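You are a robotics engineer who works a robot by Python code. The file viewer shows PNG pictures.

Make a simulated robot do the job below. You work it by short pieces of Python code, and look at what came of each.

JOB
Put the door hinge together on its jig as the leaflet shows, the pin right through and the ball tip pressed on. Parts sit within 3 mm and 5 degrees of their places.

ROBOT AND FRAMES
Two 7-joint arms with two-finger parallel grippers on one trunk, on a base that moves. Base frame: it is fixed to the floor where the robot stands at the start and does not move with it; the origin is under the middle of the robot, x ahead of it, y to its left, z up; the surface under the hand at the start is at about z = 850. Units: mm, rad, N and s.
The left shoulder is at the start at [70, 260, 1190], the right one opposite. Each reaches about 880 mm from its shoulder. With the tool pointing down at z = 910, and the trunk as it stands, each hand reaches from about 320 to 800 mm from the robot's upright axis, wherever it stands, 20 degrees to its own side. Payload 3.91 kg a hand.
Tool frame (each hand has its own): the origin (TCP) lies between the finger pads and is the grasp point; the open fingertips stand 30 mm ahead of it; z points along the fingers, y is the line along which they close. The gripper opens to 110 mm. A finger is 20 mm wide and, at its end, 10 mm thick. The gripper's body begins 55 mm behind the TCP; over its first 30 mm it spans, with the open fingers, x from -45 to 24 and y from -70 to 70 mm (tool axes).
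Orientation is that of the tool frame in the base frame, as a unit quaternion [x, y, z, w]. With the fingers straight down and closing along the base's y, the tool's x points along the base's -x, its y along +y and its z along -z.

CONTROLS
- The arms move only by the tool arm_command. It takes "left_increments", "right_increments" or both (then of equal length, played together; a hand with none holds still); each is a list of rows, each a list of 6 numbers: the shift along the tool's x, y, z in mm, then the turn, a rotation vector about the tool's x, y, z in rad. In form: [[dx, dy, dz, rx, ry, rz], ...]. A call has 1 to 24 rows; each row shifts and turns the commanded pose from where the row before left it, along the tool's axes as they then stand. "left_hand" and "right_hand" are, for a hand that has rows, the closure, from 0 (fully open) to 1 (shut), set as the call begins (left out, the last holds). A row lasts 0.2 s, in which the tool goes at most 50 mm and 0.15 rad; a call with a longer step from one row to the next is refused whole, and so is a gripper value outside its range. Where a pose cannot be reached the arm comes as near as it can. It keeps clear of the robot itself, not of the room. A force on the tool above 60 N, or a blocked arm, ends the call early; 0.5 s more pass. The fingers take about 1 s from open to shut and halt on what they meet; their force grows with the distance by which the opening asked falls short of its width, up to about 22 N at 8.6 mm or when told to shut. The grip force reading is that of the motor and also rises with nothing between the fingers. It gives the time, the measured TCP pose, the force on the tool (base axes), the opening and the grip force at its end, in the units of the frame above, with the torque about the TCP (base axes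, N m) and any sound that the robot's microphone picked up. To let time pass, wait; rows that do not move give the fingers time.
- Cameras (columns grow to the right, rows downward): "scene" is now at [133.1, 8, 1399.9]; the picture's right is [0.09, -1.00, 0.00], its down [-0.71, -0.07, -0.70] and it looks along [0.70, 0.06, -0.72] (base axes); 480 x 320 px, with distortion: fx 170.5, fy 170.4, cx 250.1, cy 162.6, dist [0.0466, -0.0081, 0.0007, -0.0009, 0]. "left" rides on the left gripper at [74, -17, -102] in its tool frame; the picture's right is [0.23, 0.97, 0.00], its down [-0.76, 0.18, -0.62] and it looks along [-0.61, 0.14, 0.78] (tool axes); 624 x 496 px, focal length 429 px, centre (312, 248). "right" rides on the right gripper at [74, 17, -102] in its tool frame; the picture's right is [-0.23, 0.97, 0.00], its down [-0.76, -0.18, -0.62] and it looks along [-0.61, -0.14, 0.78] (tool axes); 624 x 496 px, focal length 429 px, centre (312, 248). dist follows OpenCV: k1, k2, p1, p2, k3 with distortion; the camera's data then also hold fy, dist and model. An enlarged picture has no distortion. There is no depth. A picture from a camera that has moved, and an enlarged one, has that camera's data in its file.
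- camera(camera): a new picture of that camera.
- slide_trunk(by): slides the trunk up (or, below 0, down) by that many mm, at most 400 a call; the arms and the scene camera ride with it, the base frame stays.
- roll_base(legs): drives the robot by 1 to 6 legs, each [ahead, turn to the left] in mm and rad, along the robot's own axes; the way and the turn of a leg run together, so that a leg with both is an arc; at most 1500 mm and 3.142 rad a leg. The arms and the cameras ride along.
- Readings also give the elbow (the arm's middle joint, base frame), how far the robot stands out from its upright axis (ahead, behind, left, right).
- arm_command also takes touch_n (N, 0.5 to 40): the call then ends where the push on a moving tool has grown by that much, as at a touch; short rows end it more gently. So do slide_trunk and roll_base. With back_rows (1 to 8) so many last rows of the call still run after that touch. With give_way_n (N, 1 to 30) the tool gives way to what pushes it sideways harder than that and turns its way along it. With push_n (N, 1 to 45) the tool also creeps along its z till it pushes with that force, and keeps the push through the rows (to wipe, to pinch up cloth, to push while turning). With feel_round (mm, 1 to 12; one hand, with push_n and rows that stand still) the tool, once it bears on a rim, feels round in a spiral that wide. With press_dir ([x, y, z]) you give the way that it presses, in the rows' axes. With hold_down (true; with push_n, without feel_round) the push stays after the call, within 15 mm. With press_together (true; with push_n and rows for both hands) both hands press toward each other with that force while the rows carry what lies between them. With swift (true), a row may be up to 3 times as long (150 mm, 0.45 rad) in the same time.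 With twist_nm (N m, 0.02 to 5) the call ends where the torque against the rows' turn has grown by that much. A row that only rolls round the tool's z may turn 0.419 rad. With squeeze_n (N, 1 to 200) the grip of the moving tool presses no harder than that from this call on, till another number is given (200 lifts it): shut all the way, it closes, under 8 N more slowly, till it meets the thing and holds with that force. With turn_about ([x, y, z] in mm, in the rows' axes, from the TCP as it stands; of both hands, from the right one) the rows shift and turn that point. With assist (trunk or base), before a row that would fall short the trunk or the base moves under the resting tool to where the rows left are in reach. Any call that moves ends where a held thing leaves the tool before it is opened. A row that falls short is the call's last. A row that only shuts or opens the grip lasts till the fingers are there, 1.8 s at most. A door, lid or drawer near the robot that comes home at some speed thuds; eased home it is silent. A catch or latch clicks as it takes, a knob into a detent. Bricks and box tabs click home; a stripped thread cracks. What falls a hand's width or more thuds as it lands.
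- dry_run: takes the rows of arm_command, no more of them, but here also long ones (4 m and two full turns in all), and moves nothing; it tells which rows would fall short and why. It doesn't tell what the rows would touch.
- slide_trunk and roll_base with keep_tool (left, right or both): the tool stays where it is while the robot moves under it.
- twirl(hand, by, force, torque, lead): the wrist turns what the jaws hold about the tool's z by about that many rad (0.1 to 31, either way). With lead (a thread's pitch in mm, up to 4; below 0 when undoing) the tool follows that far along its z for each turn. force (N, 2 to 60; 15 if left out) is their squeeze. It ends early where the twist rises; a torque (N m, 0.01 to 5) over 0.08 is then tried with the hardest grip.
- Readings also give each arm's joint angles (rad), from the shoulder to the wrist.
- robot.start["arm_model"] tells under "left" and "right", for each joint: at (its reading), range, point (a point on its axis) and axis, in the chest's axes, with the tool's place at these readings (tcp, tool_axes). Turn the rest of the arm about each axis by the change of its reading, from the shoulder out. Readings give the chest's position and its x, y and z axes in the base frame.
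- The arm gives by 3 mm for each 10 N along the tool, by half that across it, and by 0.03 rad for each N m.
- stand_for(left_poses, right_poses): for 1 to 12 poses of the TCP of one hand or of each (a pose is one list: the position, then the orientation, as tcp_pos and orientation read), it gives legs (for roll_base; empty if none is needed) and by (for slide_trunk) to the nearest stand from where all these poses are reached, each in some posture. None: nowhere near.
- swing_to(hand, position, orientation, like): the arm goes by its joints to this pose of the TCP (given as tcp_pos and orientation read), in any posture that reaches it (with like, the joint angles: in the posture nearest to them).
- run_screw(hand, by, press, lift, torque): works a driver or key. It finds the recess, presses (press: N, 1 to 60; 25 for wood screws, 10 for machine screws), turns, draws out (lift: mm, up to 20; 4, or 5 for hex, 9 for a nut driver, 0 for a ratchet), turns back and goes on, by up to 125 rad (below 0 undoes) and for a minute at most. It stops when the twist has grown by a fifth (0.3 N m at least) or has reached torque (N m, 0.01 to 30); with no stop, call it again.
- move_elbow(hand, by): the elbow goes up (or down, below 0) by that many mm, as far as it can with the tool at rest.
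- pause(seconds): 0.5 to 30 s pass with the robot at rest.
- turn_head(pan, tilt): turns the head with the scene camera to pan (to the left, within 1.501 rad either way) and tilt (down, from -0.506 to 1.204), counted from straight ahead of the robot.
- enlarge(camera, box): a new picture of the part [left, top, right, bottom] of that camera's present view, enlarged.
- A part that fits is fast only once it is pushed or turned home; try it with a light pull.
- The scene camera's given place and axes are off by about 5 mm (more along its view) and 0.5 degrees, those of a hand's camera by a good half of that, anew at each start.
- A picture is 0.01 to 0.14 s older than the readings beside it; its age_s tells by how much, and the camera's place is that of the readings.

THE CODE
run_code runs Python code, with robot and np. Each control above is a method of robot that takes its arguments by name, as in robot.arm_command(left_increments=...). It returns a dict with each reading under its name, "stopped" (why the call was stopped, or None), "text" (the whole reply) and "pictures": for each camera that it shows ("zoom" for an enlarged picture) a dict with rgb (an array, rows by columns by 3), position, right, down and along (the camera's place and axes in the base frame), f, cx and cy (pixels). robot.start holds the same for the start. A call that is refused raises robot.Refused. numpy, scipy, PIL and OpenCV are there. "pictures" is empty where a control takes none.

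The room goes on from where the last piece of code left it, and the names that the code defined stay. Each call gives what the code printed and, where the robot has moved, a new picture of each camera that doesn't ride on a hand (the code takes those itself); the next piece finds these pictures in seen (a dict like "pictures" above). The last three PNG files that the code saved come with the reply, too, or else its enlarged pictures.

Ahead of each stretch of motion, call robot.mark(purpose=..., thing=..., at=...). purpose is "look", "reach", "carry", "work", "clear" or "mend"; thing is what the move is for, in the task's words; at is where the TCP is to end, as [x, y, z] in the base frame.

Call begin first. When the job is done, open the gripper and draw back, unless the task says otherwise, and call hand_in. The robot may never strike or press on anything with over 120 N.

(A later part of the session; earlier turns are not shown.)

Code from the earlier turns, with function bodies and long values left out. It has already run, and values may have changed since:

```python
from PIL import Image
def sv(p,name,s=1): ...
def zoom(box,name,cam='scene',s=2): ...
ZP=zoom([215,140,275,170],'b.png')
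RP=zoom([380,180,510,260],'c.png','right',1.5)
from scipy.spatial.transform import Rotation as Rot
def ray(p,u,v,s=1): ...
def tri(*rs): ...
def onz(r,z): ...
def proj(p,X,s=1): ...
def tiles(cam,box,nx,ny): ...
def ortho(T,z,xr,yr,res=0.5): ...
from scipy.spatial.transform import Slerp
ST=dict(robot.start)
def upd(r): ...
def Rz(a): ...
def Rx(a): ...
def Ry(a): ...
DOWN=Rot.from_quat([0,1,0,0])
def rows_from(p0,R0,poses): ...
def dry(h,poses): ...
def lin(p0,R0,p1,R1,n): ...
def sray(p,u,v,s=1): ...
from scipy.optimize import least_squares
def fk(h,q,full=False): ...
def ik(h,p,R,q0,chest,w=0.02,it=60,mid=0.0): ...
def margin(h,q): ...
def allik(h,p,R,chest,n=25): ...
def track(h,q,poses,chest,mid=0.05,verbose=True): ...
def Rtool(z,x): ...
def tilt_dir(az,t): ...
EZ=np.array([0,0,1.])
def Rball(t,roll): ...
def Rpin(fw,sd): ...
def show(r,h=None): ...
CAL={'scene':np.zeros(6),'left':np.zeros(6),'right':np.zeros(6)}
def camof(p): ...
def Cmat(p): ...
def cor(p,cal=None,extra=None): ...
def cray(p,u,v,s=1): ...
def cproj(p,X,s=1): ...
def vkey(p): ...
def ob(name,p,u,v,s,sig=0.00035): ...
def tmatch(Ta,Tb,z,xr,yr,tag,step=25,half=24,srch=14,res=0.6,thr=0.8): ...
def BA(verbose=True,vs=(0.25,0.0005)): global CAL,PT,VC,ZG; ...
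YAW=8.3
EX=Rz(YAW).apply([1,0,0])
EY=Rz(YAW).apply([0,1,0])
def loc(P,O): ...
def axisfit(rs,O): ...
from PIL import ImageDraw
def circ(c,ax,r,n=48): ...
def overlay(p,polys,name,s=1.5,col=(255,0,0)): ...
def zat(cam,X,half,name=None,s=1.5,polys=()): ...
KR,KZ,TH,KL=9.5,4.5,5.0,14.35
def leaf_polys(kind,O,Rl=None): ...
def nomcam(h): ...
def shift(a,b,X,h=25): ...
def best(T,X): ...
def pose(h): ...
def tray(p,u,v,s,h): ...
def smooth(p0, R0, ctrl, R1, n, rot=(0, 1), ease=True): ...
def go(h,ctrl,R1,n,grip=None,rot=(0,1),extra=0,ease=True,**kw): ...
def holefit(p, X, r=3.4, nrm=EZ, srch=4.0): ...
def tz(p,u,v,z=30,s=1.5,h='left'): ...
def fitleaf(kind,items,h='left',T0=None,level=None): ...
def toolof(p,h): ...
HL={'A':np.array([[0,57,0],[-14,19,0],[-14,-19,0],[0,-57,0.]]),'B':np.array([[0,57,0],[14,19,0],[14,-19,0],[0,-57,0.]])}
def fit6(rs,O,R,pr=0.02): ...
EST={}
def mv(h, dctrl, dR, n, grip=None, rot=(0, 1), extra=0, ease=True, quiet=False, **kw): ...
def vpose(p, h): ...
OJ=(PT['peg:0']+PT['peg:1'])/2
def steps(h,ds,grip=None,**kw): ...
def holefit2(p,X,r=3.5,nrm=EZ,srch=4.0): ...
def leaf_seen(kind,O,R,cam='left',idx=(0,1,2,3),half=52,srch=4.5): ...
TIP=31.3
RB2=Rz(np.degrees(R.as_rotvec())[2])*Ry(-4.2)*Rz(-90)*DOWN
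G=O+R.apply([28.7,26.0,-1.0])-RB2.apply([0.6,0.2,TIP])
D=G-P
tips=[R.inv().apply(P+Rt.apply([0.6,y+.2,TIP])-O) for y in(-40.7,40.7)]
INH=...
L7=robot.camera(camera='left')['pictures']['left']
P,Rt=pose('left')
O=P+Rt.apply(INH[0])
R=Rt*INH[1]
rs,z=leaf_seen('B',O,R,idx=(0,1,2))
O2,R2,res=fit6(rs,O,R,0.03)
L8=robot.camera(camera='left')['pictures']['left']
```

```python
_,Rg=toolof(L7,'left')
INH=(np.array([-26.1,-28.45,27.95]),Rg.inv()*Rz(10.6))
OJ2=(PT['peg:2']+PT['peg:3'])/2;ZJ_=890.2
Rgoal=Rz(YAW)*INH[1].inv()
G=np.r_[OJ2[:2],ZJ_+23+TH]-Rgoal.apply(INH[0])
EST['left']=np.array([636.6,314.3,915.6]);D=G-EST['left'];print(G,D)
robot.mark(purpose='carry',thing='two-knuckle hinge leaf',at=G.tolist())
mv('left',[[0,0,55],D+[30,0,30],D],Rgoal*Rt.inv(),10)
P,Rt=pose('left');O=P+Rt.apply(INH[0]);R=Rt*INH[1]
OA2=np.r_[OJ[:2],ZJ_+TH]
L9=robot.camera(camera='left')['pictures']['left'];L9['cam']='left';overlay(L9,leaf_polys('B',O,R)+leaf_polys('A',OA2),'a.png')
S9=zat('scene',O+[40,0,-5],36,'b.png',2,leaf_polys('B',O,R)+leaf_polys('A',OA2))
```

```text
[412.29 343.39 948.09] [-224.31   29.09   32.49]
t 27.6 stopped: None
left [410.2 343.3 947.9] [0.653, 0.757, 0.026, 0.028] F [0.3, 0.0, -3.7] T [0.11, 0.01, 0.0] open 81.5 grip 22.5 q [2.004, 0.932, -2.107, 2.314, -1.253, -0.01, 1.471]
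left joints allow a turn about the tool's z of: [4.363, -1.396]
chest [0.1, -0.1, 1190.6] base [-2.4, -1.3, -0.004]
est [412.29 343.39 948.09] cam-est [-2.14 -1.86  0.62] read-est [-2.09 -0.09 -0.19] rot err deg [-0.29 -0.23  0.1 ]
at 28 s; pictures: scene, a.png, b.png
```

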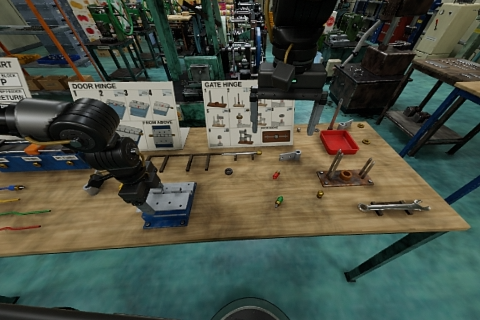

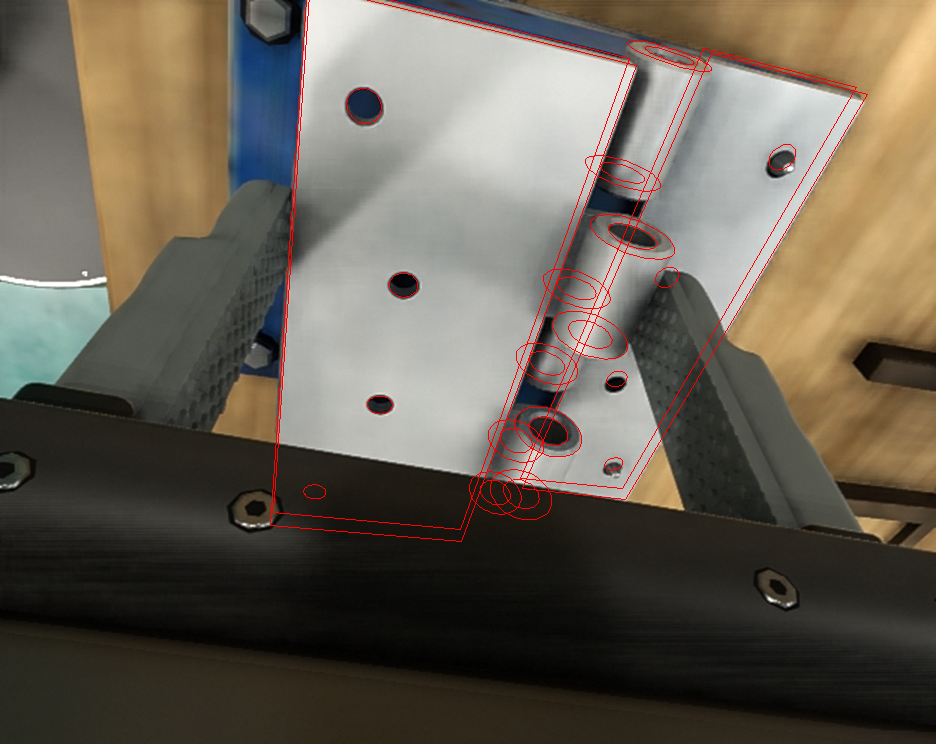

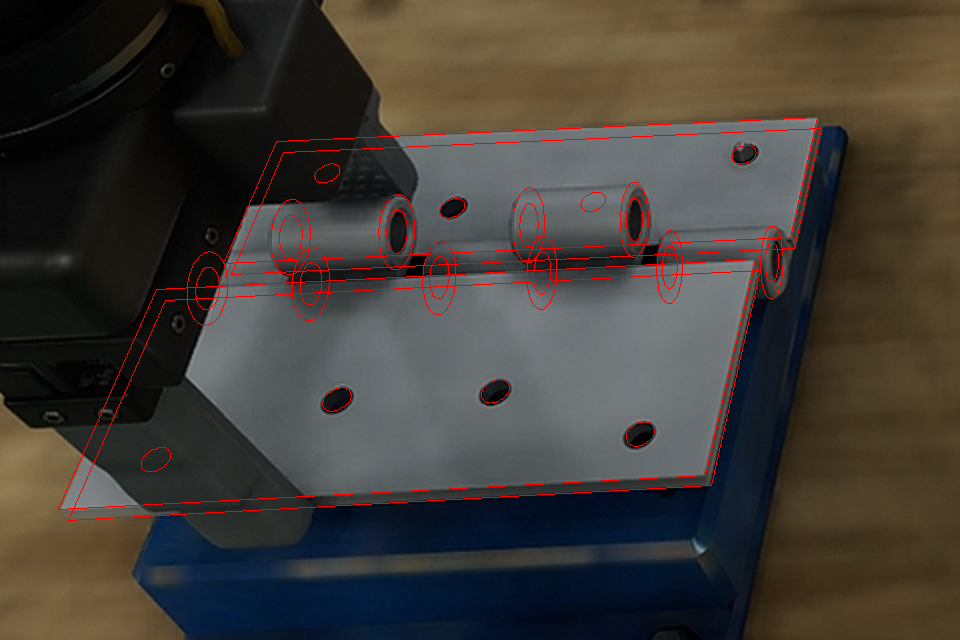

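```python
Zq=zat('left',OA2+Rz(YAW).apply([0,60,0]),60,'a.png');Zr=zat('left',OA2+Rz(YAW).apply([0,-45,0]),52,'b.png')
Zs=zat('scene',OA2+Rz(YAW).apply([-20,-45,0]),16,'c.png',2)
rsB,z=leaf_seen('B',O,R,idx=(0,1,2))
```

```text
hole 0 [-0.04 -0.06  0.  ] 3.67 0.023
 hole 1 [-0.08  0.02 -0.  ] 3.68 0.012
 hole 2 [-0.12  0.24 -0.  ] 3.66 0.016
at 28 s; pictures: a.png, b.png, c.png
```

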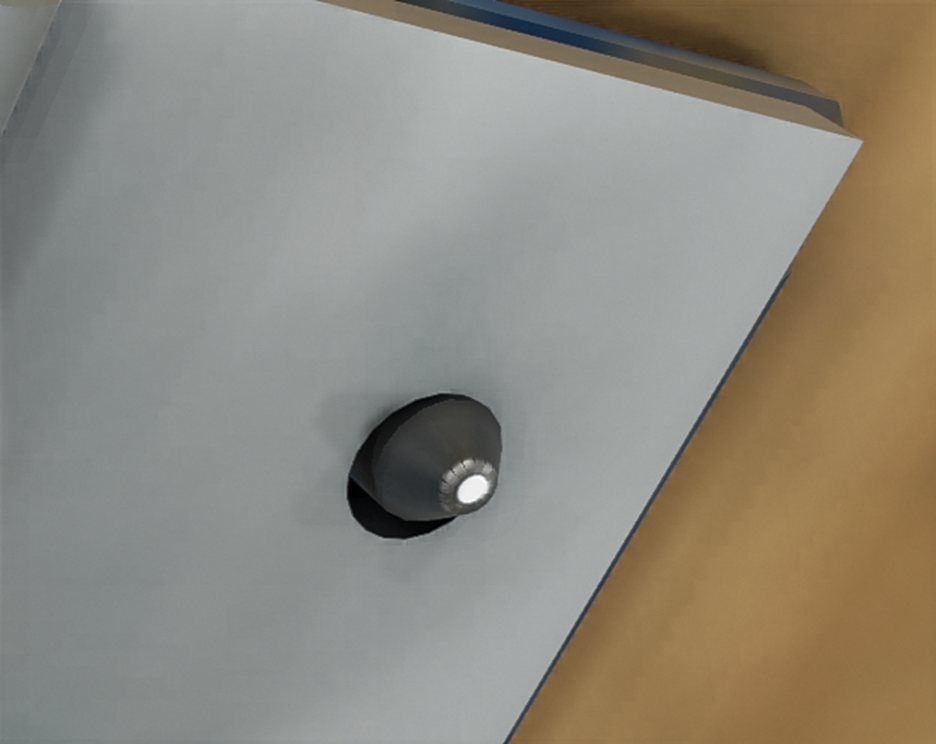

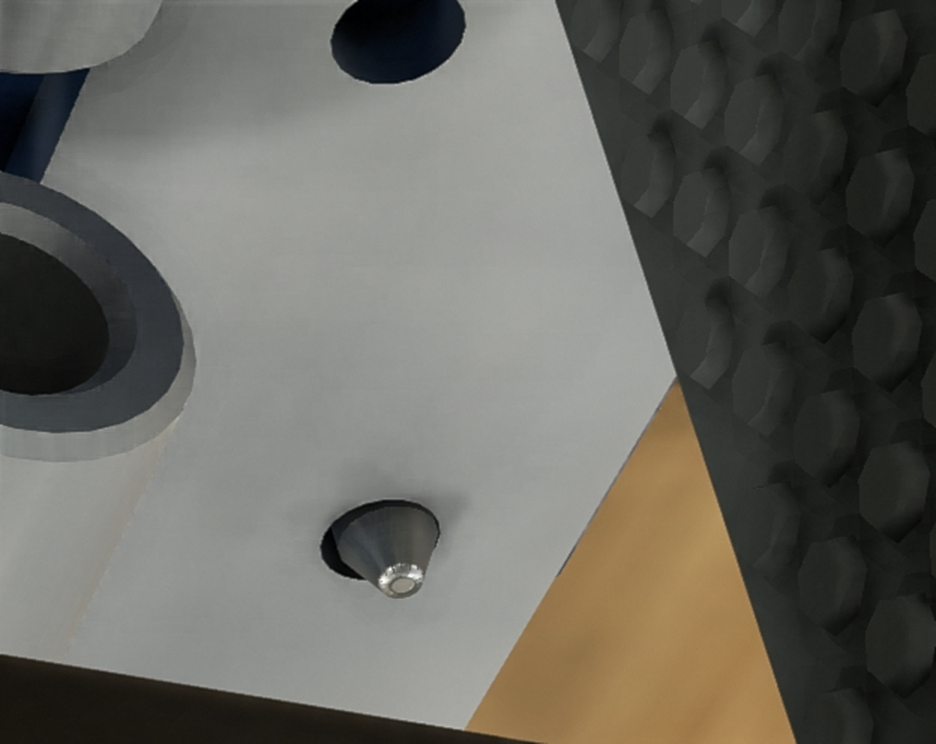

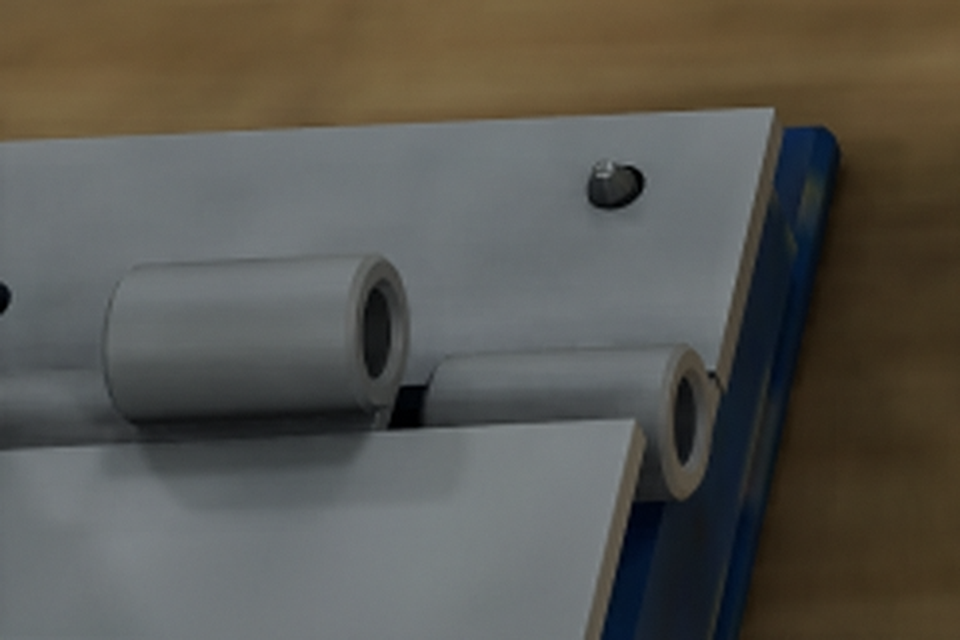

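```python
RJ=Rz(YAW);OJt=np.r_[OJ[:2],ZJ_+TH]
Zt=zat('left',OA2+RJ.apply([-14,-19,0]),52);uvA2=holefit2(Zt,OA2+RJ.apply([-14,-19,0]),3.5)[0]
uvA1=holefit2(S9,OA2+RJ.apply([-14,19,0]),3.5)[0]
items=[('J',[0,57,4.1],'h',cray(Zq,473,489,1.5)),('J',[0,-57,4.1],'h',cray(Zr,401.5,585,1.5)),('A',[12,75,0],'h',cray(Zq,863,141,1.5)),('A',[-14,-19,0],'h',cray(Zt,*uvA2)),
 ('J',[0,-57,4.1],'s',cray(Zs,603.5,167,2)),('A',[12,-75,0],'s',cray(Zs,774,107.5,2)),('A',[-14,19,0],'s',cray(S9,*uvA1)),('B',[49.3,-75,0],'s',cray(Zs,636,419,2))]
items+=[('B',X,'h',r_) for X,r_ in rsB]
for i in(1,2,3):
    items.append(('B',HL['B'][i],'s',cray(S9,*holefit2(S9,O+R.apply(HL['B'][i]),3.6)[0])))
def f(x):
    out=[];RA2=Rz(YAW+x[2]);OA_=OJt+RJ.apply([x[0],x[1],0]);RB=Rot.from_rotvec(np.radians(x[6:9]))*R;OB_=O+x[3:6]
    for k,X,c,(o,d) in items:
        W={'J':RJ.apply(X)+OJt,'A':RA2.apply(X)+OA_,'B':RB.apply(X)+OB_}[k];e=W-o-(x[9:12] if c=='h' else x[12:15]);out+=list((e-d*(e@d))/(0.06 if c=='h' else 0.12))
    return np.r_[out,x[6:9]/0.4,x[9:12]/1.5,x[12:15]/0.7,x[:2]/0.5]
s=least_squares(f,np.zeros(15),loss='soft_l1');x=s.x;print(x);print(np.linalg.norm(s.fun[:3*len(items)].reshape(-1,3),axis=1))
RBn=Rot.from_rotvec(np.radians(x[6:9]))*R;OBn=O+x[3:6]
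print('A off',x[:3],'B from its place',loc(OBn,OJt-100*EX),np.degrees((RBn*RJ.inv()).as_rotvec()))
```

```text
[-0.16 -0.63  0.    0.15  0.55 -1.47  0.03  0.05  0.01  0.15  0.79 -0.97 -0.46 -0.46  0.04]
[1.35 1.57 1.06 0.4  0.64 0.87 0.53 0.29 0.62 0.56 0.21 0.43 0.4  0.14]
A off [-0.16 -0.63  0.  ] B from its place [-1.87 -1.18 22.21] [-0.25 -0.17  0.11]
at 28 s; pictures: 297_zoom.png
```

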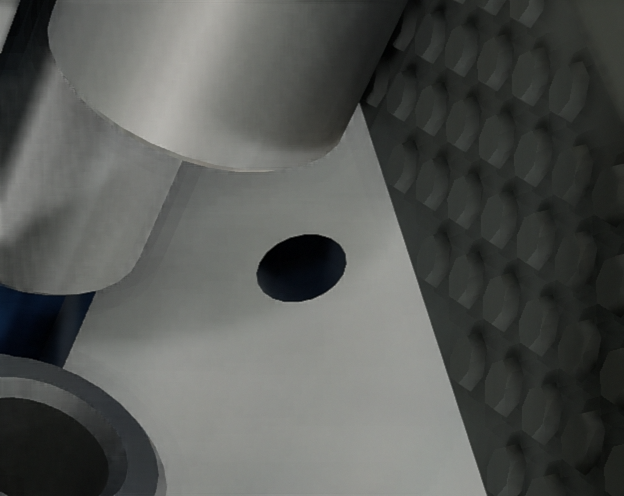

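```python
def steps(h,ds,grip=None,dR=None,**kw):
    p0,R0=pose(h);R1=R0 if dR is None else dR*R0;ps=[(p0+c,R1) for c in np.cumsum(ds,axis=0)]
    a={h+'_increments':rows_from(p0,R0,ps)}
    if grip is not None:a[h+'_hand']=float(grip)
    r=robot.arm_command(**a,**kw);show(r,h);EST[h]=EST[h]+np.sum(ds,axis=0);print('cam pose',pose(h)[0],'est',EST[h]);return r
EST['left']=P+x[9:12]
dR=RJ*RBn.inv();cor_=OJt-100.15*EX-0.45*EY-(EST['left']+dR.apply(OBn-EST['left']));print(cor_)
robot.mark(purpose='carry',thing='two-knuckle hinge leaf',at=(EST['left']+cor_).tolist())
steps('left',[np.r_[cor_[:2],-1.5],-4*EZ,-5*EZ,-5*EZ,-4*EZ,-2.5*EZ,-1.5*EZ,-1.2*EZ],dR=dR,touch_n=8)
L10=robot.camera(camera='left')['pictures']['left'];L10['cam']='left';sv(L10,'a.png',1.5)
S10=zat('scene',OJt-50*EX,36,'b.png',2)
```

```text
[  1.75   0.79 -22.14]
t 29.6 stopped: None
left [412.6 344.5 923.8] [0.653, 0.757, 0.027, 0.026] F [-0.7, 0.3, 0.5] T [0.1, -0.17, -0.11] open 81.5 grip 21.9 q [1.937, 0.927, -2.115, 2.283, -1.23, -0.066, 1.442]
left joints allow a turn about the tool's z of: [4.363, -1.571]
chest [-0.5, -0.3, 1190.6] base [-2.4, -1.3, -0.004]
cam pose [412.7  344.03 925.74] est [412.04 343.11 923.03]
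at 30 s; pictures: scene, a.png, b.png
```

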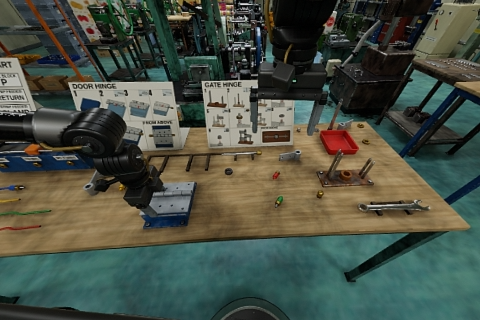

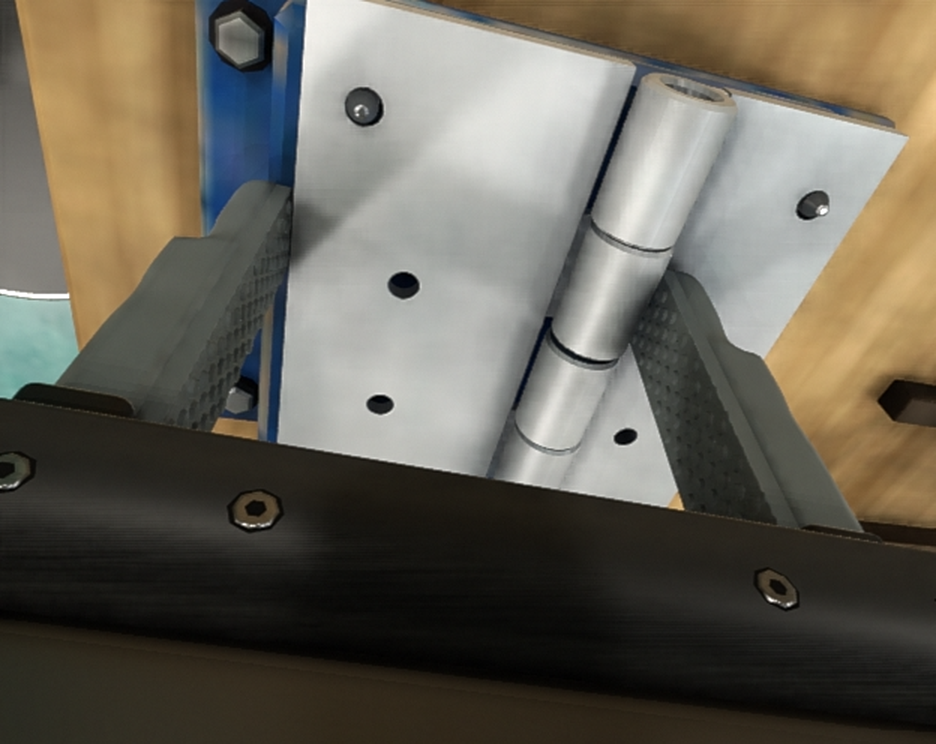

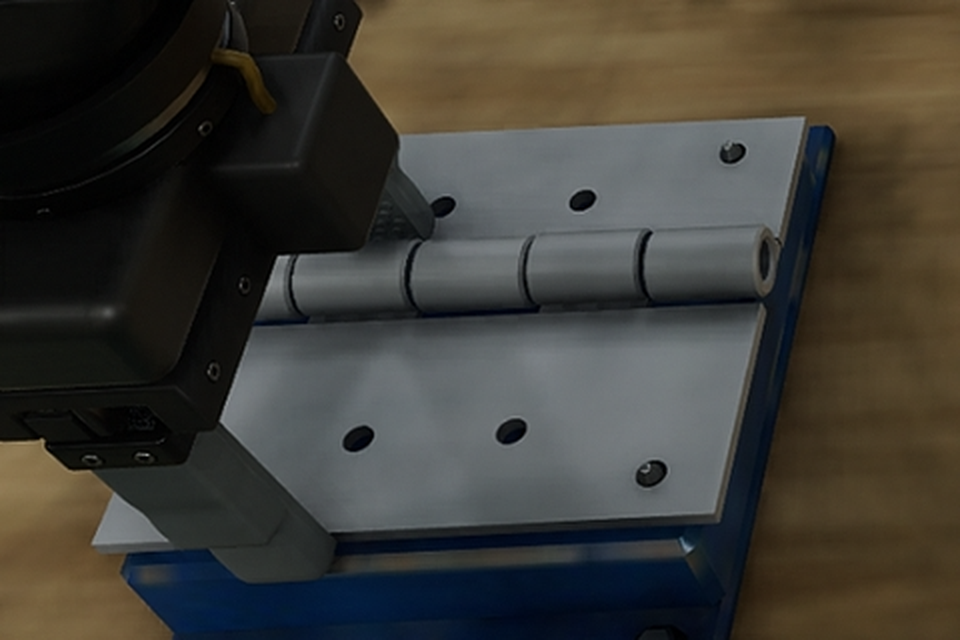

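```python
BA(False,vs=(1.2,0.0005));print(ZG,PT['ball'],{k:np.r_[v[:3],np.degrees(v[3:])] for k,v in CAL.items()})
def sph(p,C,r):
    d=np.array(C)-cor(p)['position'];return circ(C,d/np.linalg.norm(d),r)
def ball_polys(p,C,ax,rs=9.5,rc=8.5,h0=7.5,h1=21):
    ax=np.array(ax,float);return [sph(p,C,rs),circ(C+ax*h0,ax,rc),circ(C+ax*h1,ax,rc)]
Cb=PT['ball']
B1=zat('right',Cb+[0,0,-7],40);B2=zat('scene',Cb+[0,0,-7],14)
overlay(B1,ball_polys(B1,Cb,-EZ),'a.png');overlay(B2,ball_polys(B2,Cb,-EZ),'b.png',2)
print(tri(cray(ZP,707,285,2),cray(RP,163,450,1.5)))
P1=zat('scene',[712,170,868],14,'c.png',2)
```

```text
{'bolt': np.float64(862.8649599568432), 'leaf': np.float64(867.2081633890372), 'peg': np.float64(899.0497464949894), 'table': np.float64(850.3239453082973)} [ 517.26 -215.71  871.21] {'scene': array([ 1.98,  0.61, -3.8 ,  0.34, -0.29,  0.24]), 'left': array([-0.24,  0.73,  3.04,  0.09, -0.36, -0.21]), 'right': array([ 0.35, -0.43, -1.55,  0.17,  0.02, -0.  ])}
(array([714.43,  21.43, 875.68]), [0.06, 0.06])
at 30 s; pictures: a.png, b.png, c.png
```

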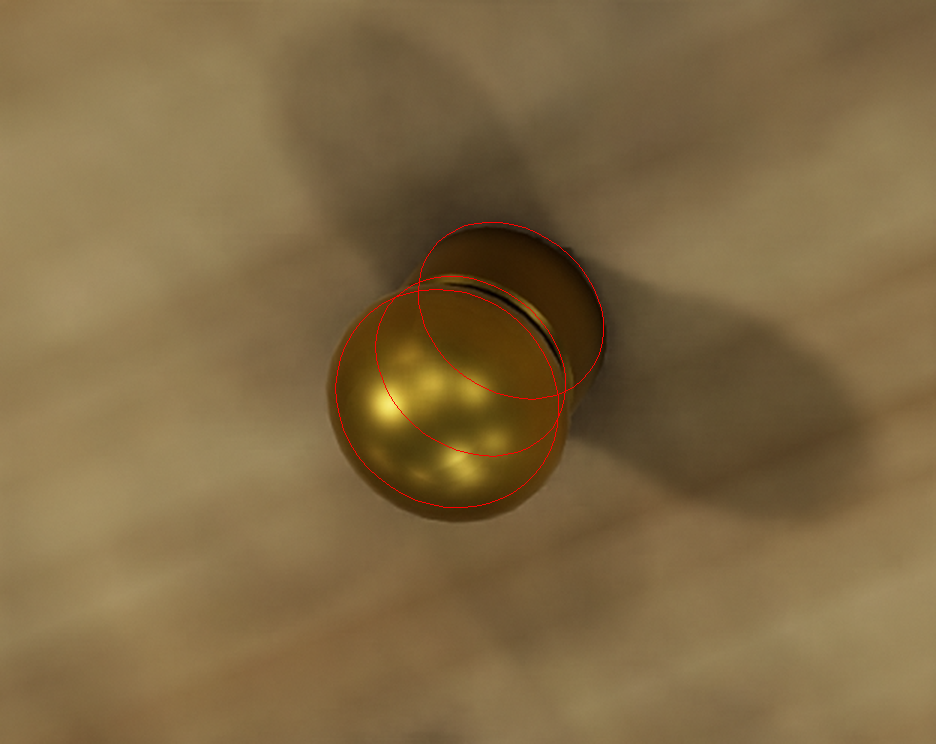

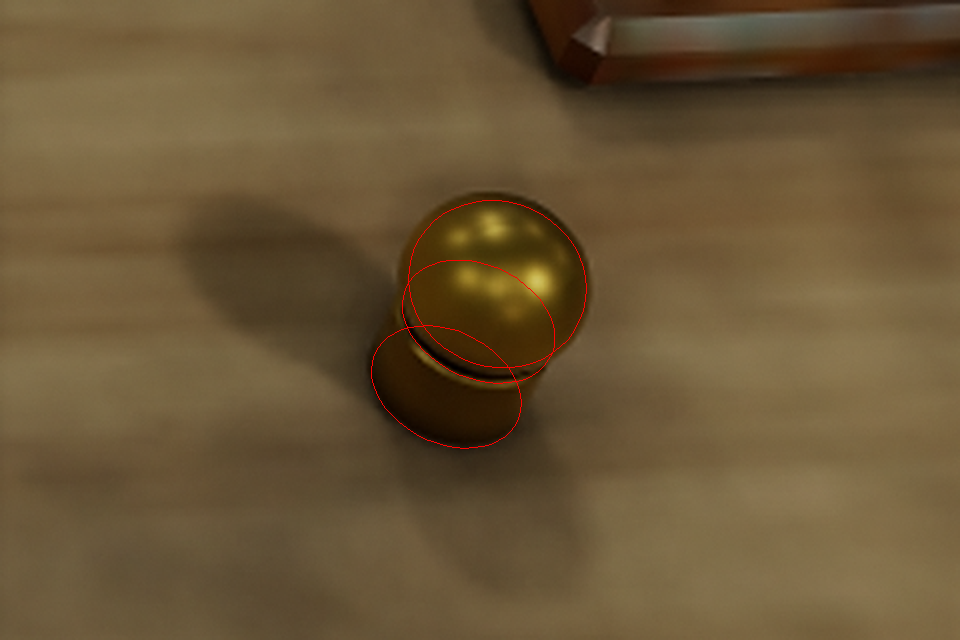

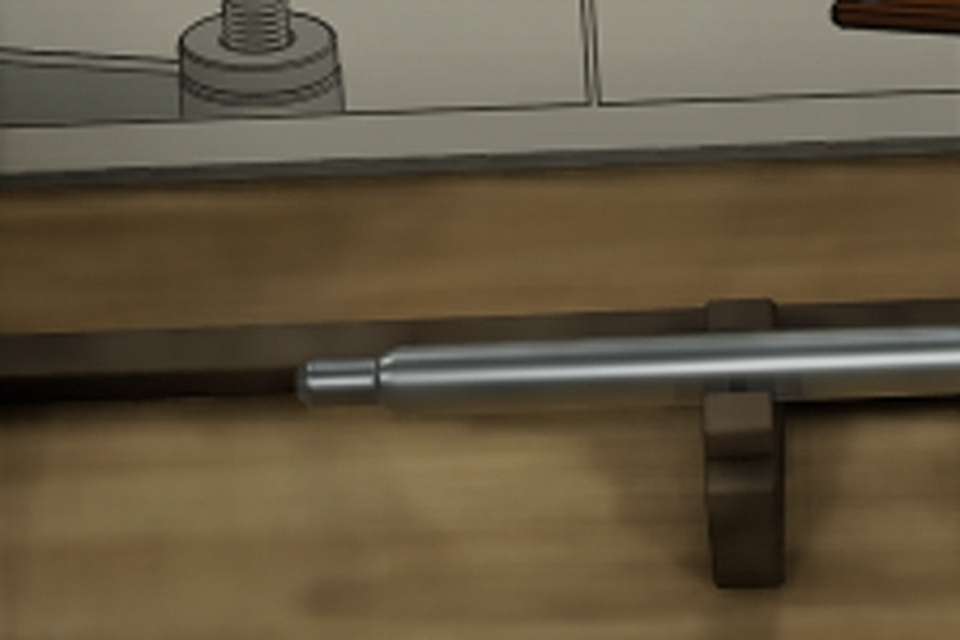

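```python
TB=55
RBp=Rtool(tilt_dir(-58,TB),EZ)
GBall=Cb-RBp.apply([0.6,0.2,22.5]);HB=GBall-25*RBp.apply([0,0,1])+[0,0,32]
P,Rt=pose('left');EST['left']=np.array([412.3,343.8,923.8])
print(np.degrees((RBp*Rt.inv()).magnitude()),GBall,HB)
p0=EST['left']
def path(p0,R0,ctrl,R1,n,r0):
    ps=smooth(p0,R0,ctrl,R1,n);sl=Slerp([0,1],Rot.concatenate([R0,R1]))
    w=np.ones(n);w[:r0]=0;w[r0]=0.5;w[-1]=0.4;w[-2]=0.8;k=np.minimum(np.cumsum(w)/w.sum(),1)
    return [(p,sl(t)) for (p,_),t in zip(ps,k)]
ps=path(p0,Rt,[p0+[0,0,110],p0+[30,-40,50],HB+[-30,120,20],HB],RBp,24,2)
rows=np.array(rows_from(p0,Rt,ps));print(np.linalg.norm(rows[:,:3],axis=1).max(),np.linalg.norm(rows[:,3:],axis=1).max())
q=np.array(ST['left_joint angles']);c=np.array(ST['chest position'])
for p,R_ in ps:
    q,e,er,el=ik('left',p,R_,q,c,mid=0.03,it=15);w=fk('left',q,True)[2][5]+c
    low=min((p+R_.apply([a,b,z_]))[2] for a,b,z_ in[(10,59,31),(10,-59,31),(-10,59,31),(-10,-59,31),(-45,70,-55),(-45,-70,-55),(100,0,-75)])
    print(p,round(e,1),'elbow',el,'wrist',w,'low',round(low),q)
print(robot.dry_run(left_increments=rows.tolist())['text'])
```

```text
157.10284613178152 [ 507.48 -199.68  883.62] [ 496.63 -182.31  929.96]
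30.69801169068619 0.13246192894945102
[412.46 343.55 936.26] 0.0 elbow [ 303.64  547.81 1269.58] wrist [ 398.27  342.35 1125.72] low 901 [ 1.96  0.93 -2.08  2.29 -1.26 -0.03  1.45]
[413.27 341.95 951.64] 0.0 elbow [ 301.16  547.38 1278.  ] wrist [ 399.08  340.76 1141.11] low 916 [ 1.99  0.93 -2.06  2.3  -1.29  0.01  1.46]
[415.65 335.69 968.49] 0.0 elbow [ 301.79  542.97 1289.93] wrist [ 395.93  333.05 1157.44] low 931 [ 2.03  0.92 -2.05  2.33 -1.3   0.02  1.45]
[420.18 319.72 980.36] 0.0 elbow [ 310.94  530.39 1302.42] wrist [ 389.24  315.17 1167.76] low 940 [ 2.06  0.87 -2.03  2.37 -1.3  -0.01  1.42]
[425.14 297.74 984.37] 0.0 elbow [ 326.77  511.01 1311.96] wrist [ 382.94  292.64 1169.55] low 941 [ 2.06  0.8  -2.03  2.41 -1.28 -0.07  1.41]
[429.84 273.3  984.46] 0.0 elbow [ 345.    486.86 1319.31] wrist [ 376.56  269.02 1166.79] low 938 [ 2.05  0.72 -2.03  2.44 -1.26 -0.15  1.4 ]
[434.32 247.19 982.69] 0.0 elbow [ 363.7   458.3  1325.04] wrist [ 370.31  245.09 1161.57] low 934 [ 2.04  0.62 -2.03  2.46 -1.25 -0.23  1.39]
[438.65 219.73 979.92] 0.0 elbow [ 381.31  425.95 1329.19] wrist [ 364.46  221.13 1154.83] low 929 [ 2.03  0.53 -2.04  2.47 -1.24 -0.31  1.37]
[442.86 191.19 976.59] 0.0 elbow [ 396.53  391.05 1331.57] wrist [ 359.2   197.35 1147.07] low 924 [ 2.02  0.43 -2.05  2.47 -1.23 -0.39  1.35]
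[446.97 161.83 972.94] 0.0 elbow [ 408.53  355.46 1331.9 ] wrist [ 354.73  173.91 1138.61] low 920 [ 2.    0.33 -2.06  2.46 -1.22 -0.47  1.32]
[450.99 131.92 969.15] 0.0 elbow [ 417.18  321.33 1329.89] wrist [ 351.22  150.99 1129.71] low 915 [ 1.99  0.24 -2.07  2.44 -1.21 -0.54  1.27]
[454.94 101.72 965.32] 0.0 elbow [ 423.02  290.72 1325.3 ] wrist [ 348.8   128.72 1120.57] low 911 [ 1.97  0.15 -2.08  2.41 -1.21 -0.61  1.2 ]
[458.81  71.5  961.52] 0.0 elbow [ 427.05  265.27 1317.93] wrist [ 347.58  107.25 1111.35] low 908 [ 1.95  0.09 -2.08  2.36 -1.2  -0.67  1.11]
[462.62  41.55 957.82] 0.0 elbow [ 430.37  246.08 1307.52] wrist [ 347.67   86.69 1102.21] low 905 [ 1.92  0.04 -2.06  2.31 -1.19 -0.72  0.98]
[466.36  12.13 954.24] 0.0 elbow [ 433.86  233.7  1293.77] wrist [ 349.14   67.16 1093.27] low 903 [ 1.88  0.   -2.04  2.26 -1.16 -0.77  0.82]
[470.05 -16.47 950.82] 0.0 elbow [ 437.92  228.11 1276.32] wrist [ 352.02   48.75 1084.66] low 902 [ 1.83 -0.01 -2.01  2.2  -1.13 -0.82  0.63]
[473.68 -43.98 947.56] 0.0 elbow [ 442.25  228.59 1255.1 ] wrist [ 356.33   31.58 1076.49] low 901 [ 1.77 -0.01 -1.97  2.14 -1.07 -0.86  0.39]
[477.25 -70.11 944.48] 0.0 elbow [ 445.97  233.34 1231.12] wrist [ 362.06   15.73 1068.84] low 900 [ 1.71  0.01 -1.93  2.08 -0.99 -0.89  0.11]
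[480.75 -94.58 941.58] 0.0 elbow [ 448.15  239.45 1207.  ] wrist [ 369.17    1.32 1061.8 ] low 900 [ 1.64  0.02 -1.89  2.02 -0.87 -0.9  -0.19]
[ 484.19 -117.12  938.87] 0.0 elbow [ 448.69  243.99 1186.03] wrist [ 377.59  -11.56 1055.45] low 901 [ 1.58  0.04 -1.86  1.96 -0.74 -0.88 -0.49]
[ 487.55 -137.44  936.33] 0.0 elbow [ 448.2   245.71 1169.79] wrist [ 387.21  -22.78 1049.85] low 902 [ 1.54  0.04 -1.85  1.91 -0.62 -0.84 -0.76]
[ 490.78 -155.27  933.99] 0.0 elbow [ 447.32  245.23 1157.66] wrist [ 397.9   -32.23 1045.05] low 903 [ 1.5   0.04 -1.84  1.85 -0.52 -0.77 -0.99]
[ 493.84 -170.31  931.85] 0.0 elbow [ 446.2   242.02 1147.84] wrist [ 407.68  -41.19 1041.42] low 904 [ 1.48  0.03 -1.83  1.8  -0.46 -0.71 -1.16]
[ 496.63 -182.31  929.96] 0.0 elbow [ 444.71  236.58 1138.37] wrist [ 414.06  -50.39 1038.95] low 904 [ 1.45  0.02 -1.8   1.75 -0.45 -0.67 -1.26]
every row is in reach
at 30 s; pictures: scene
```

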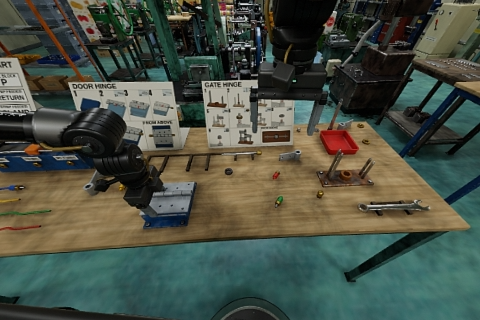

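```python
robot.mark(purpose='clear',thing='two-knuckle hinge leaf',at=EST['left'].tolist())
r=robot.arm_command(left_increments=[[0]*6],left_hand=1-96/110);show(r,'left')
robot.mark(purpose='reach',thing='ball tip',at=HB.tolist())
r=robot.arm_command(left_increments=rows.tolist());show(r);print(ST['left_elbow'])
P,Rt=pose('left');print(P-HB,np.degrees((Rt*RBp.inv()).as_rotvec()));EST['left']=HB.copy()
L11=robot.camera(camera='left')['pictures']['left'];L11['cam']='left';overlay(L11,ball_polys(L11,Cb,-EZ,10.35,8.7),'a.png')
B3=zat('left',Cb+[0,0,-7],52);overlay(B3,ball_polys(B3,Cb,-EZ,10.35,8.7),'b.png')
S11=zat('scene',OJt-50*EX,38,'c.png',2)
```

```text
t 31.1 stopped: None
left [413.  344.8 923.6] [0.653, 0.756, 0.027, 0.026] F [-0.8, 0.3, -0.4] T [0.0, -0.01, 0.01] open 95.8 grip 0.1 q [1.937, 0.929, -2.115, 2.281, -1.229, -0.066, 1.438]
left joints allow a turn about the tool's z of: [4.363, -1.571]
chest [-0.2, -0.2, 1190.6] base [-2.4, -1.3, -0.004]
t 36.4 stopped: None
left [ 497.6 -180.3  928.8] [0.776, -0.428, 0.405, 0.223] F [-0.1, 0.9, -0.4] T [0.01, -0.01, 0.0] open 95.8 grip 0.0 q [1.653, -0.07, -2.075, 1.763, -0.265, -0.639, -1.049]
right [ 455.9  -34.4 1207.5] [0.0, 1.0, 0.0, 0.0] F [0.6, -0.2, -0.4] T [0.02, 0.0, 0.0] open 109.9 grip 0.1 q [2.574, 0.024, -2.114, 1.689, -0.92, 0.937, -3.011]
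left joints allow a turn about the tool's z of: [0.524, -4.887]
chest [-0.2, -0.2, 1189.6] base [-2.4, -1.3, -0.004]
[445.1, 202.4, 1203.6]
[-0.47  1.15 -1.97] [ 0.12 -0.09  0.39]
at 36 s; pictures: scene, a.png, b.png, c.png
```

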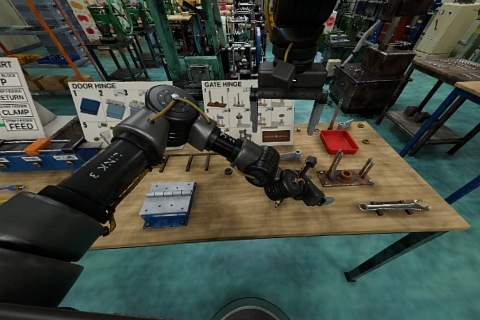

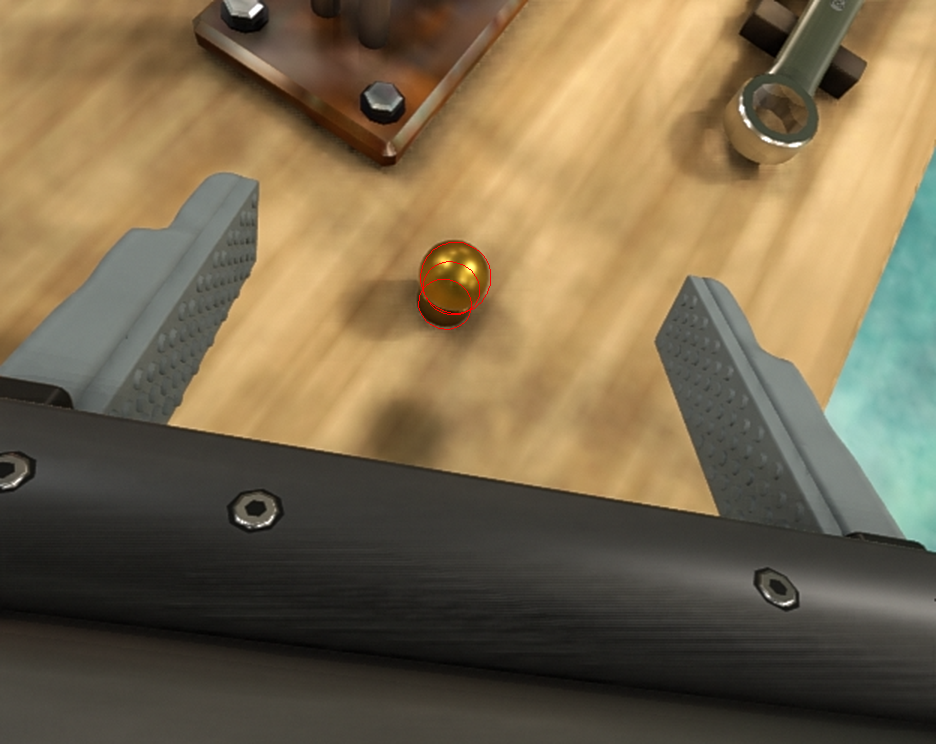

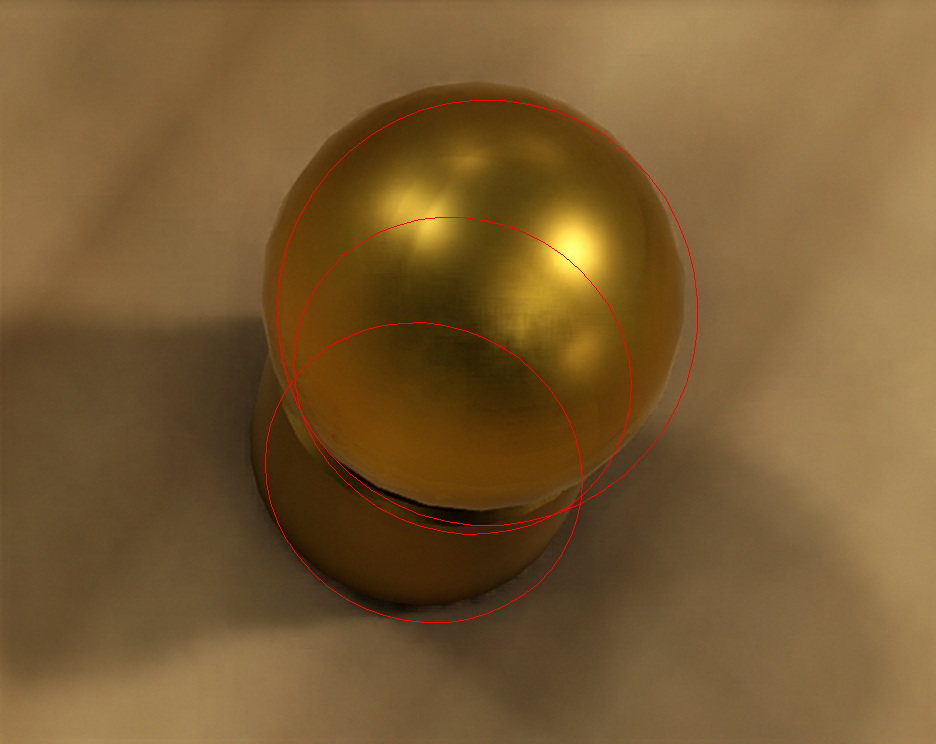

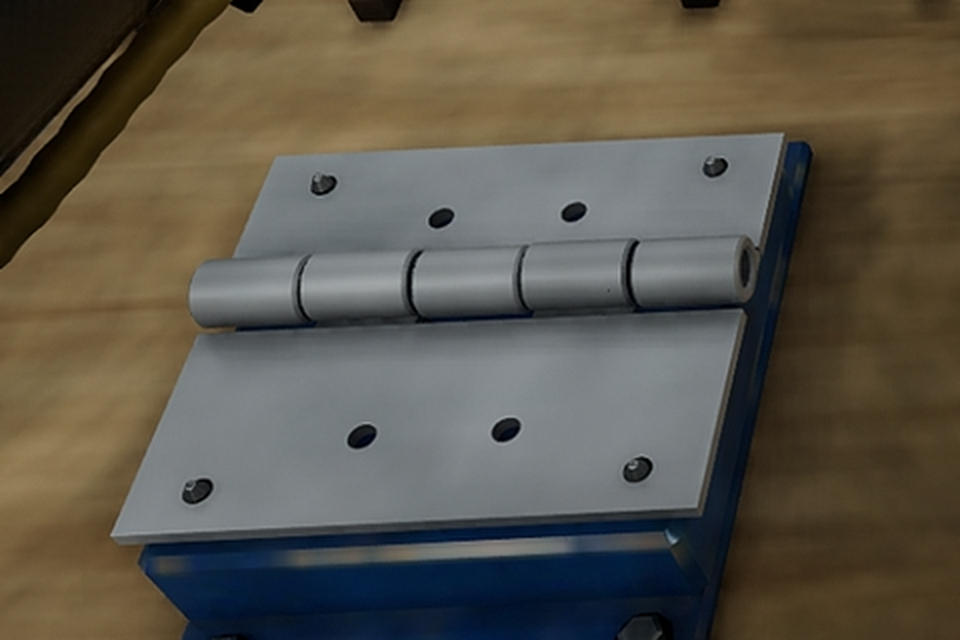

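```python
o,d=cray(B3,474,296,1.5);dist=np.linalg.norm(Cb-o)*422/424;C=o+d*dist;print(C,C-Cb)
G=C-RBp.apply([0.6,0.2,22.5]);D=G-P;print(D)
robot.mark(purpose='reach',thing='ball tip',at=G.tolist())
EST['left']=P.copy()
mv('left',[D+[0,0,14]-8*RBp.apply([0,0,1]),D],RBp*Rt.inv(),6,grip=1-38/110)
P,Rt=pose('left');Cn=P+Rt.apply([0.6,0.2,22.5])
B4=zat('left',Cn+[0,0,-5],80);overlay(B4,ball_polys(B4,Cn,-EZ,10.35,8.7),'a.png')
B5=zat('scene',Cb,20);overlay(B5,ball_polys(B5,Cb,-EZ,10.35,8.7),'b.png',2);
```

```text
[ 518.23 -215.48  872.28] [0.97 0.22 1.07]
[ 12.29 -18.29 -43.3 ]
t 37.9 stopped: None
left [ 508.1 -200.6  885.4] [0.775, -0.432, 0.404, 0.224] F [-0.4, -0.6, 0.4] T [-0.03, 0.02, 0.03] open 37.4 grip 0.1 q [1.56, -0.129, -2.136, 1.609, -0.171, -0.59, -1.136]
left joints allow a turn about the tool's z of: [0.873, -4.189]
chest [1.5, -1.1, 1191.5] base [-2.4, -1.3, -0.004]
est [ 508.45 -199.45  884.69] cam-est [-0.06 -0.87  0.62] read-est [-0.35 -1.15  0.71] rot err deg [ 0.08  0.05 -0.1 ]
at 38 s; pictures: scene, a.png, b.png
```

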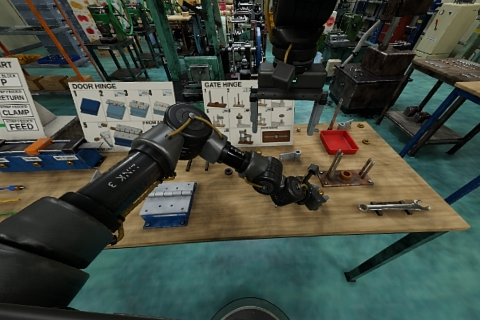

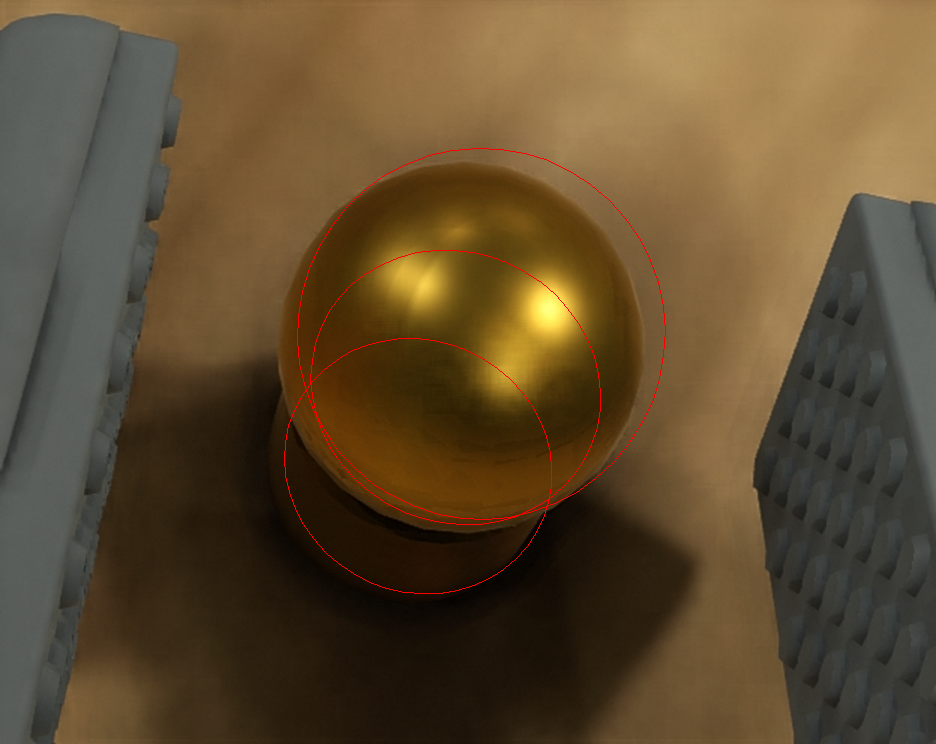

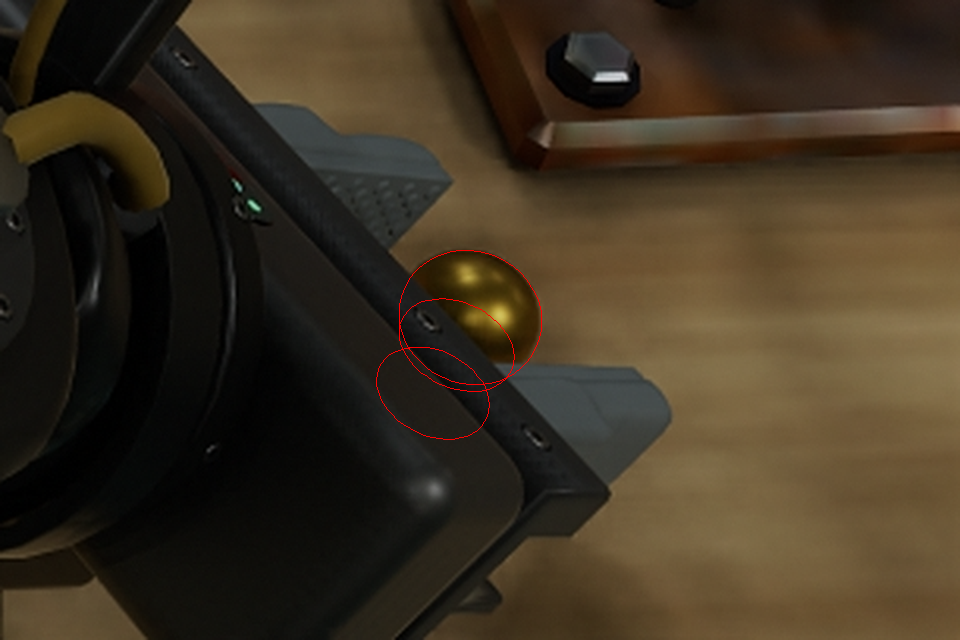

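```python
r=robot.arm_command(left_increments=[[0,-0.9,0,0,0,0]]);upd(r)
r=robot.arm_command(left_increments=[[0]*6],left_hand=1.0);show(r,'left')
P,Rt=pose('left');Cn=P+Rt.apply([-0.3,0.2,22.5])
B6=zat('left',Cn+[0,0,-5],80);overlay(B6,ball_polys(B6,Cn,-EZ,10.35,8.7),'a.png');
```

```text
t 39.1 stopped: None
left [ 508.4 -200.2  883.6] [0.775, -0.431, 0.404, 0.223] F [-0.2, 0.7, 0.9] T [-0.04, -0.01, 0.02] open 19.3 grip 22.7 q [1.557, -0.127, -2.14, 1.606, -0.166, -0.588, -1.14]
left joints allow a turn about the tool's z of: [0.873, -4.189]
chest [1.5, -1.0, 1191.5] base [-2.4, -1.3, -0.004]
at 39 s; pictures: scene, a.png
```

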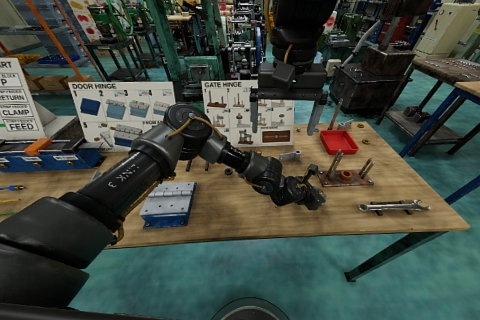

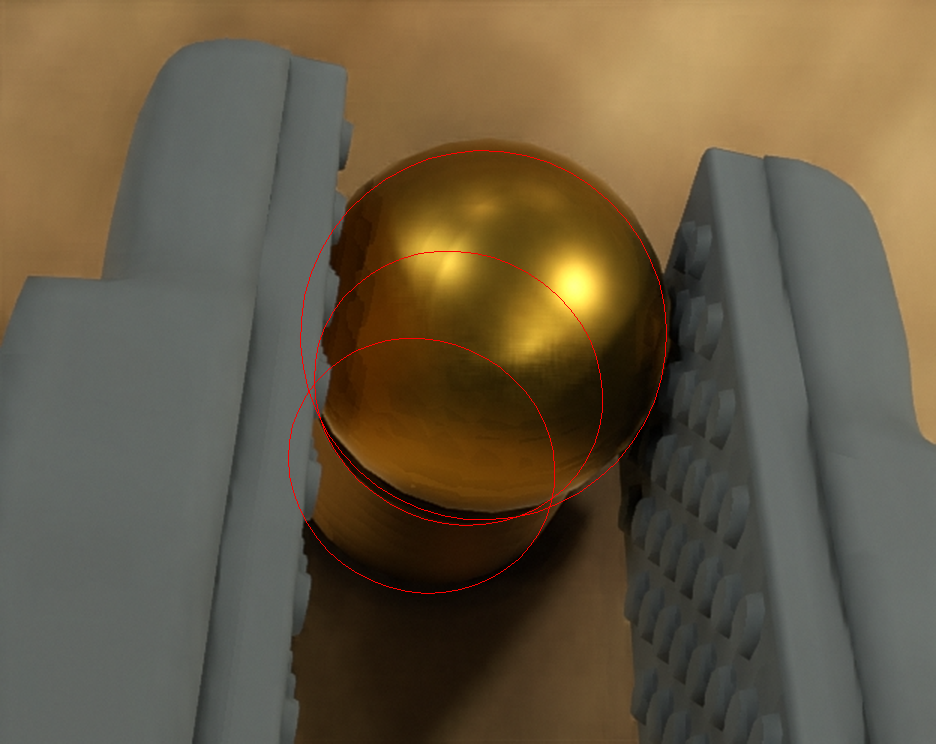

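```python
BC=np.array([0.4,0.2,22.7]);BAX=Rt.inv().apply(-EZ);print(BAX)
AX0=OJt-40.15*EX-0.55*EY+4.4*EZ   # middle of the hinge axis
ENDL=AX0+74.4*EY;ENDR=AX0-74.4*EY;print(ENDL,ENDR)
def Rb(roll):
    R0=Rball(TB,roll);v=R0.apply(BAX);ax=np.cross(v,-EY);return Rot.from_rotvec(ax)*R0
c=np.array(ST['chest position']);q0=np.array(ST['left_joint angles'])
L12=robot.camera(camera='left')['pictures']['left'];L12['cam']='left';im=Image.fromarray(L12['rgb']);dr=ImageDraw.Draw(im)
for roll in(-15,0,15,30):
    R_=Rb(roll);SB=ENDL+60*EY+130*EZ-R_.apply(BC);PR=ENDL+21*EY-R_.apply(BC)
    q,w,mm,el=track('left',q0,lin(P,Rt,P+[0,0,80],Rt,2)+lin(P+[0,0,80],Rt,SB,R_,16),c,0.03);q2,w2,mm2,el2=track('left',q,lin(SB,R_,PR,R_,5),c,0.03)
    uv=[cproj(L12,P+Rt.apply(R_.inv().apply(X-SB))) for X in(ENDR,ENDR-170*EY,ENDL)]
    dr.line([tuple(uv[1]),tuple(uv[0])],fill=(0,255,0));dr.line([tuple(uv[2]),tuple(uv[0])],fill=(255,0,0));dr.text(tuple(uv[0]),str(roll))
    print(roll,q,round(w,1),round(mm,2),'|',q2,round(w2,1),round(mm2,2),el2,np.degrees((R_*Rt.inv()).magnitude()).round())
im.resize((936,744)).save('a.png')
```

```text
[-0.82  0.    0.58]
[438.48 395.3  899.6 ] [459.96 248.06 899.6 ]
-15 [ 2.21  1.18 -2.23  1.54 -1.46  0.89  0.55] 0.0 0.01 | [ 1.68  1.22 -1.91  1.62 -1.18  0.67  0.68] 0.0 0.07 [ 230.82  603.42 1198.62] 174.0
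0 [ 1.97  1.39 -1.73  1.74 -1.45  0.64  0.6 ] 0.0 0.02 | [ 1.52  1.37 -1.68  1.82 -1.06  0.45  0.66] 0.0 0.11 [ 175.    624.09 1182.96] 163.0
15 [ 1.63  1.55 -1.35  1.94 -1.27  0.49  0.6 ] 0.0 0.08 | [ 1.23  1.51 -1.43  1.99 -0.84  0.27  0.58] 0.0 0.29 [ 124.56  634.6  1177.46] 153.0
30 [ 1.35  1.71 -1.21  2.1  -0.92  0.37  0.54] 0.0 0.03 | [ 1.03  1.61 -1.4   2.11 -0.5   0.12  0.42] 0.0 0.39 [  86.23  638.32 1188.81] 143.0
at 39 s; pictures: a.png
```

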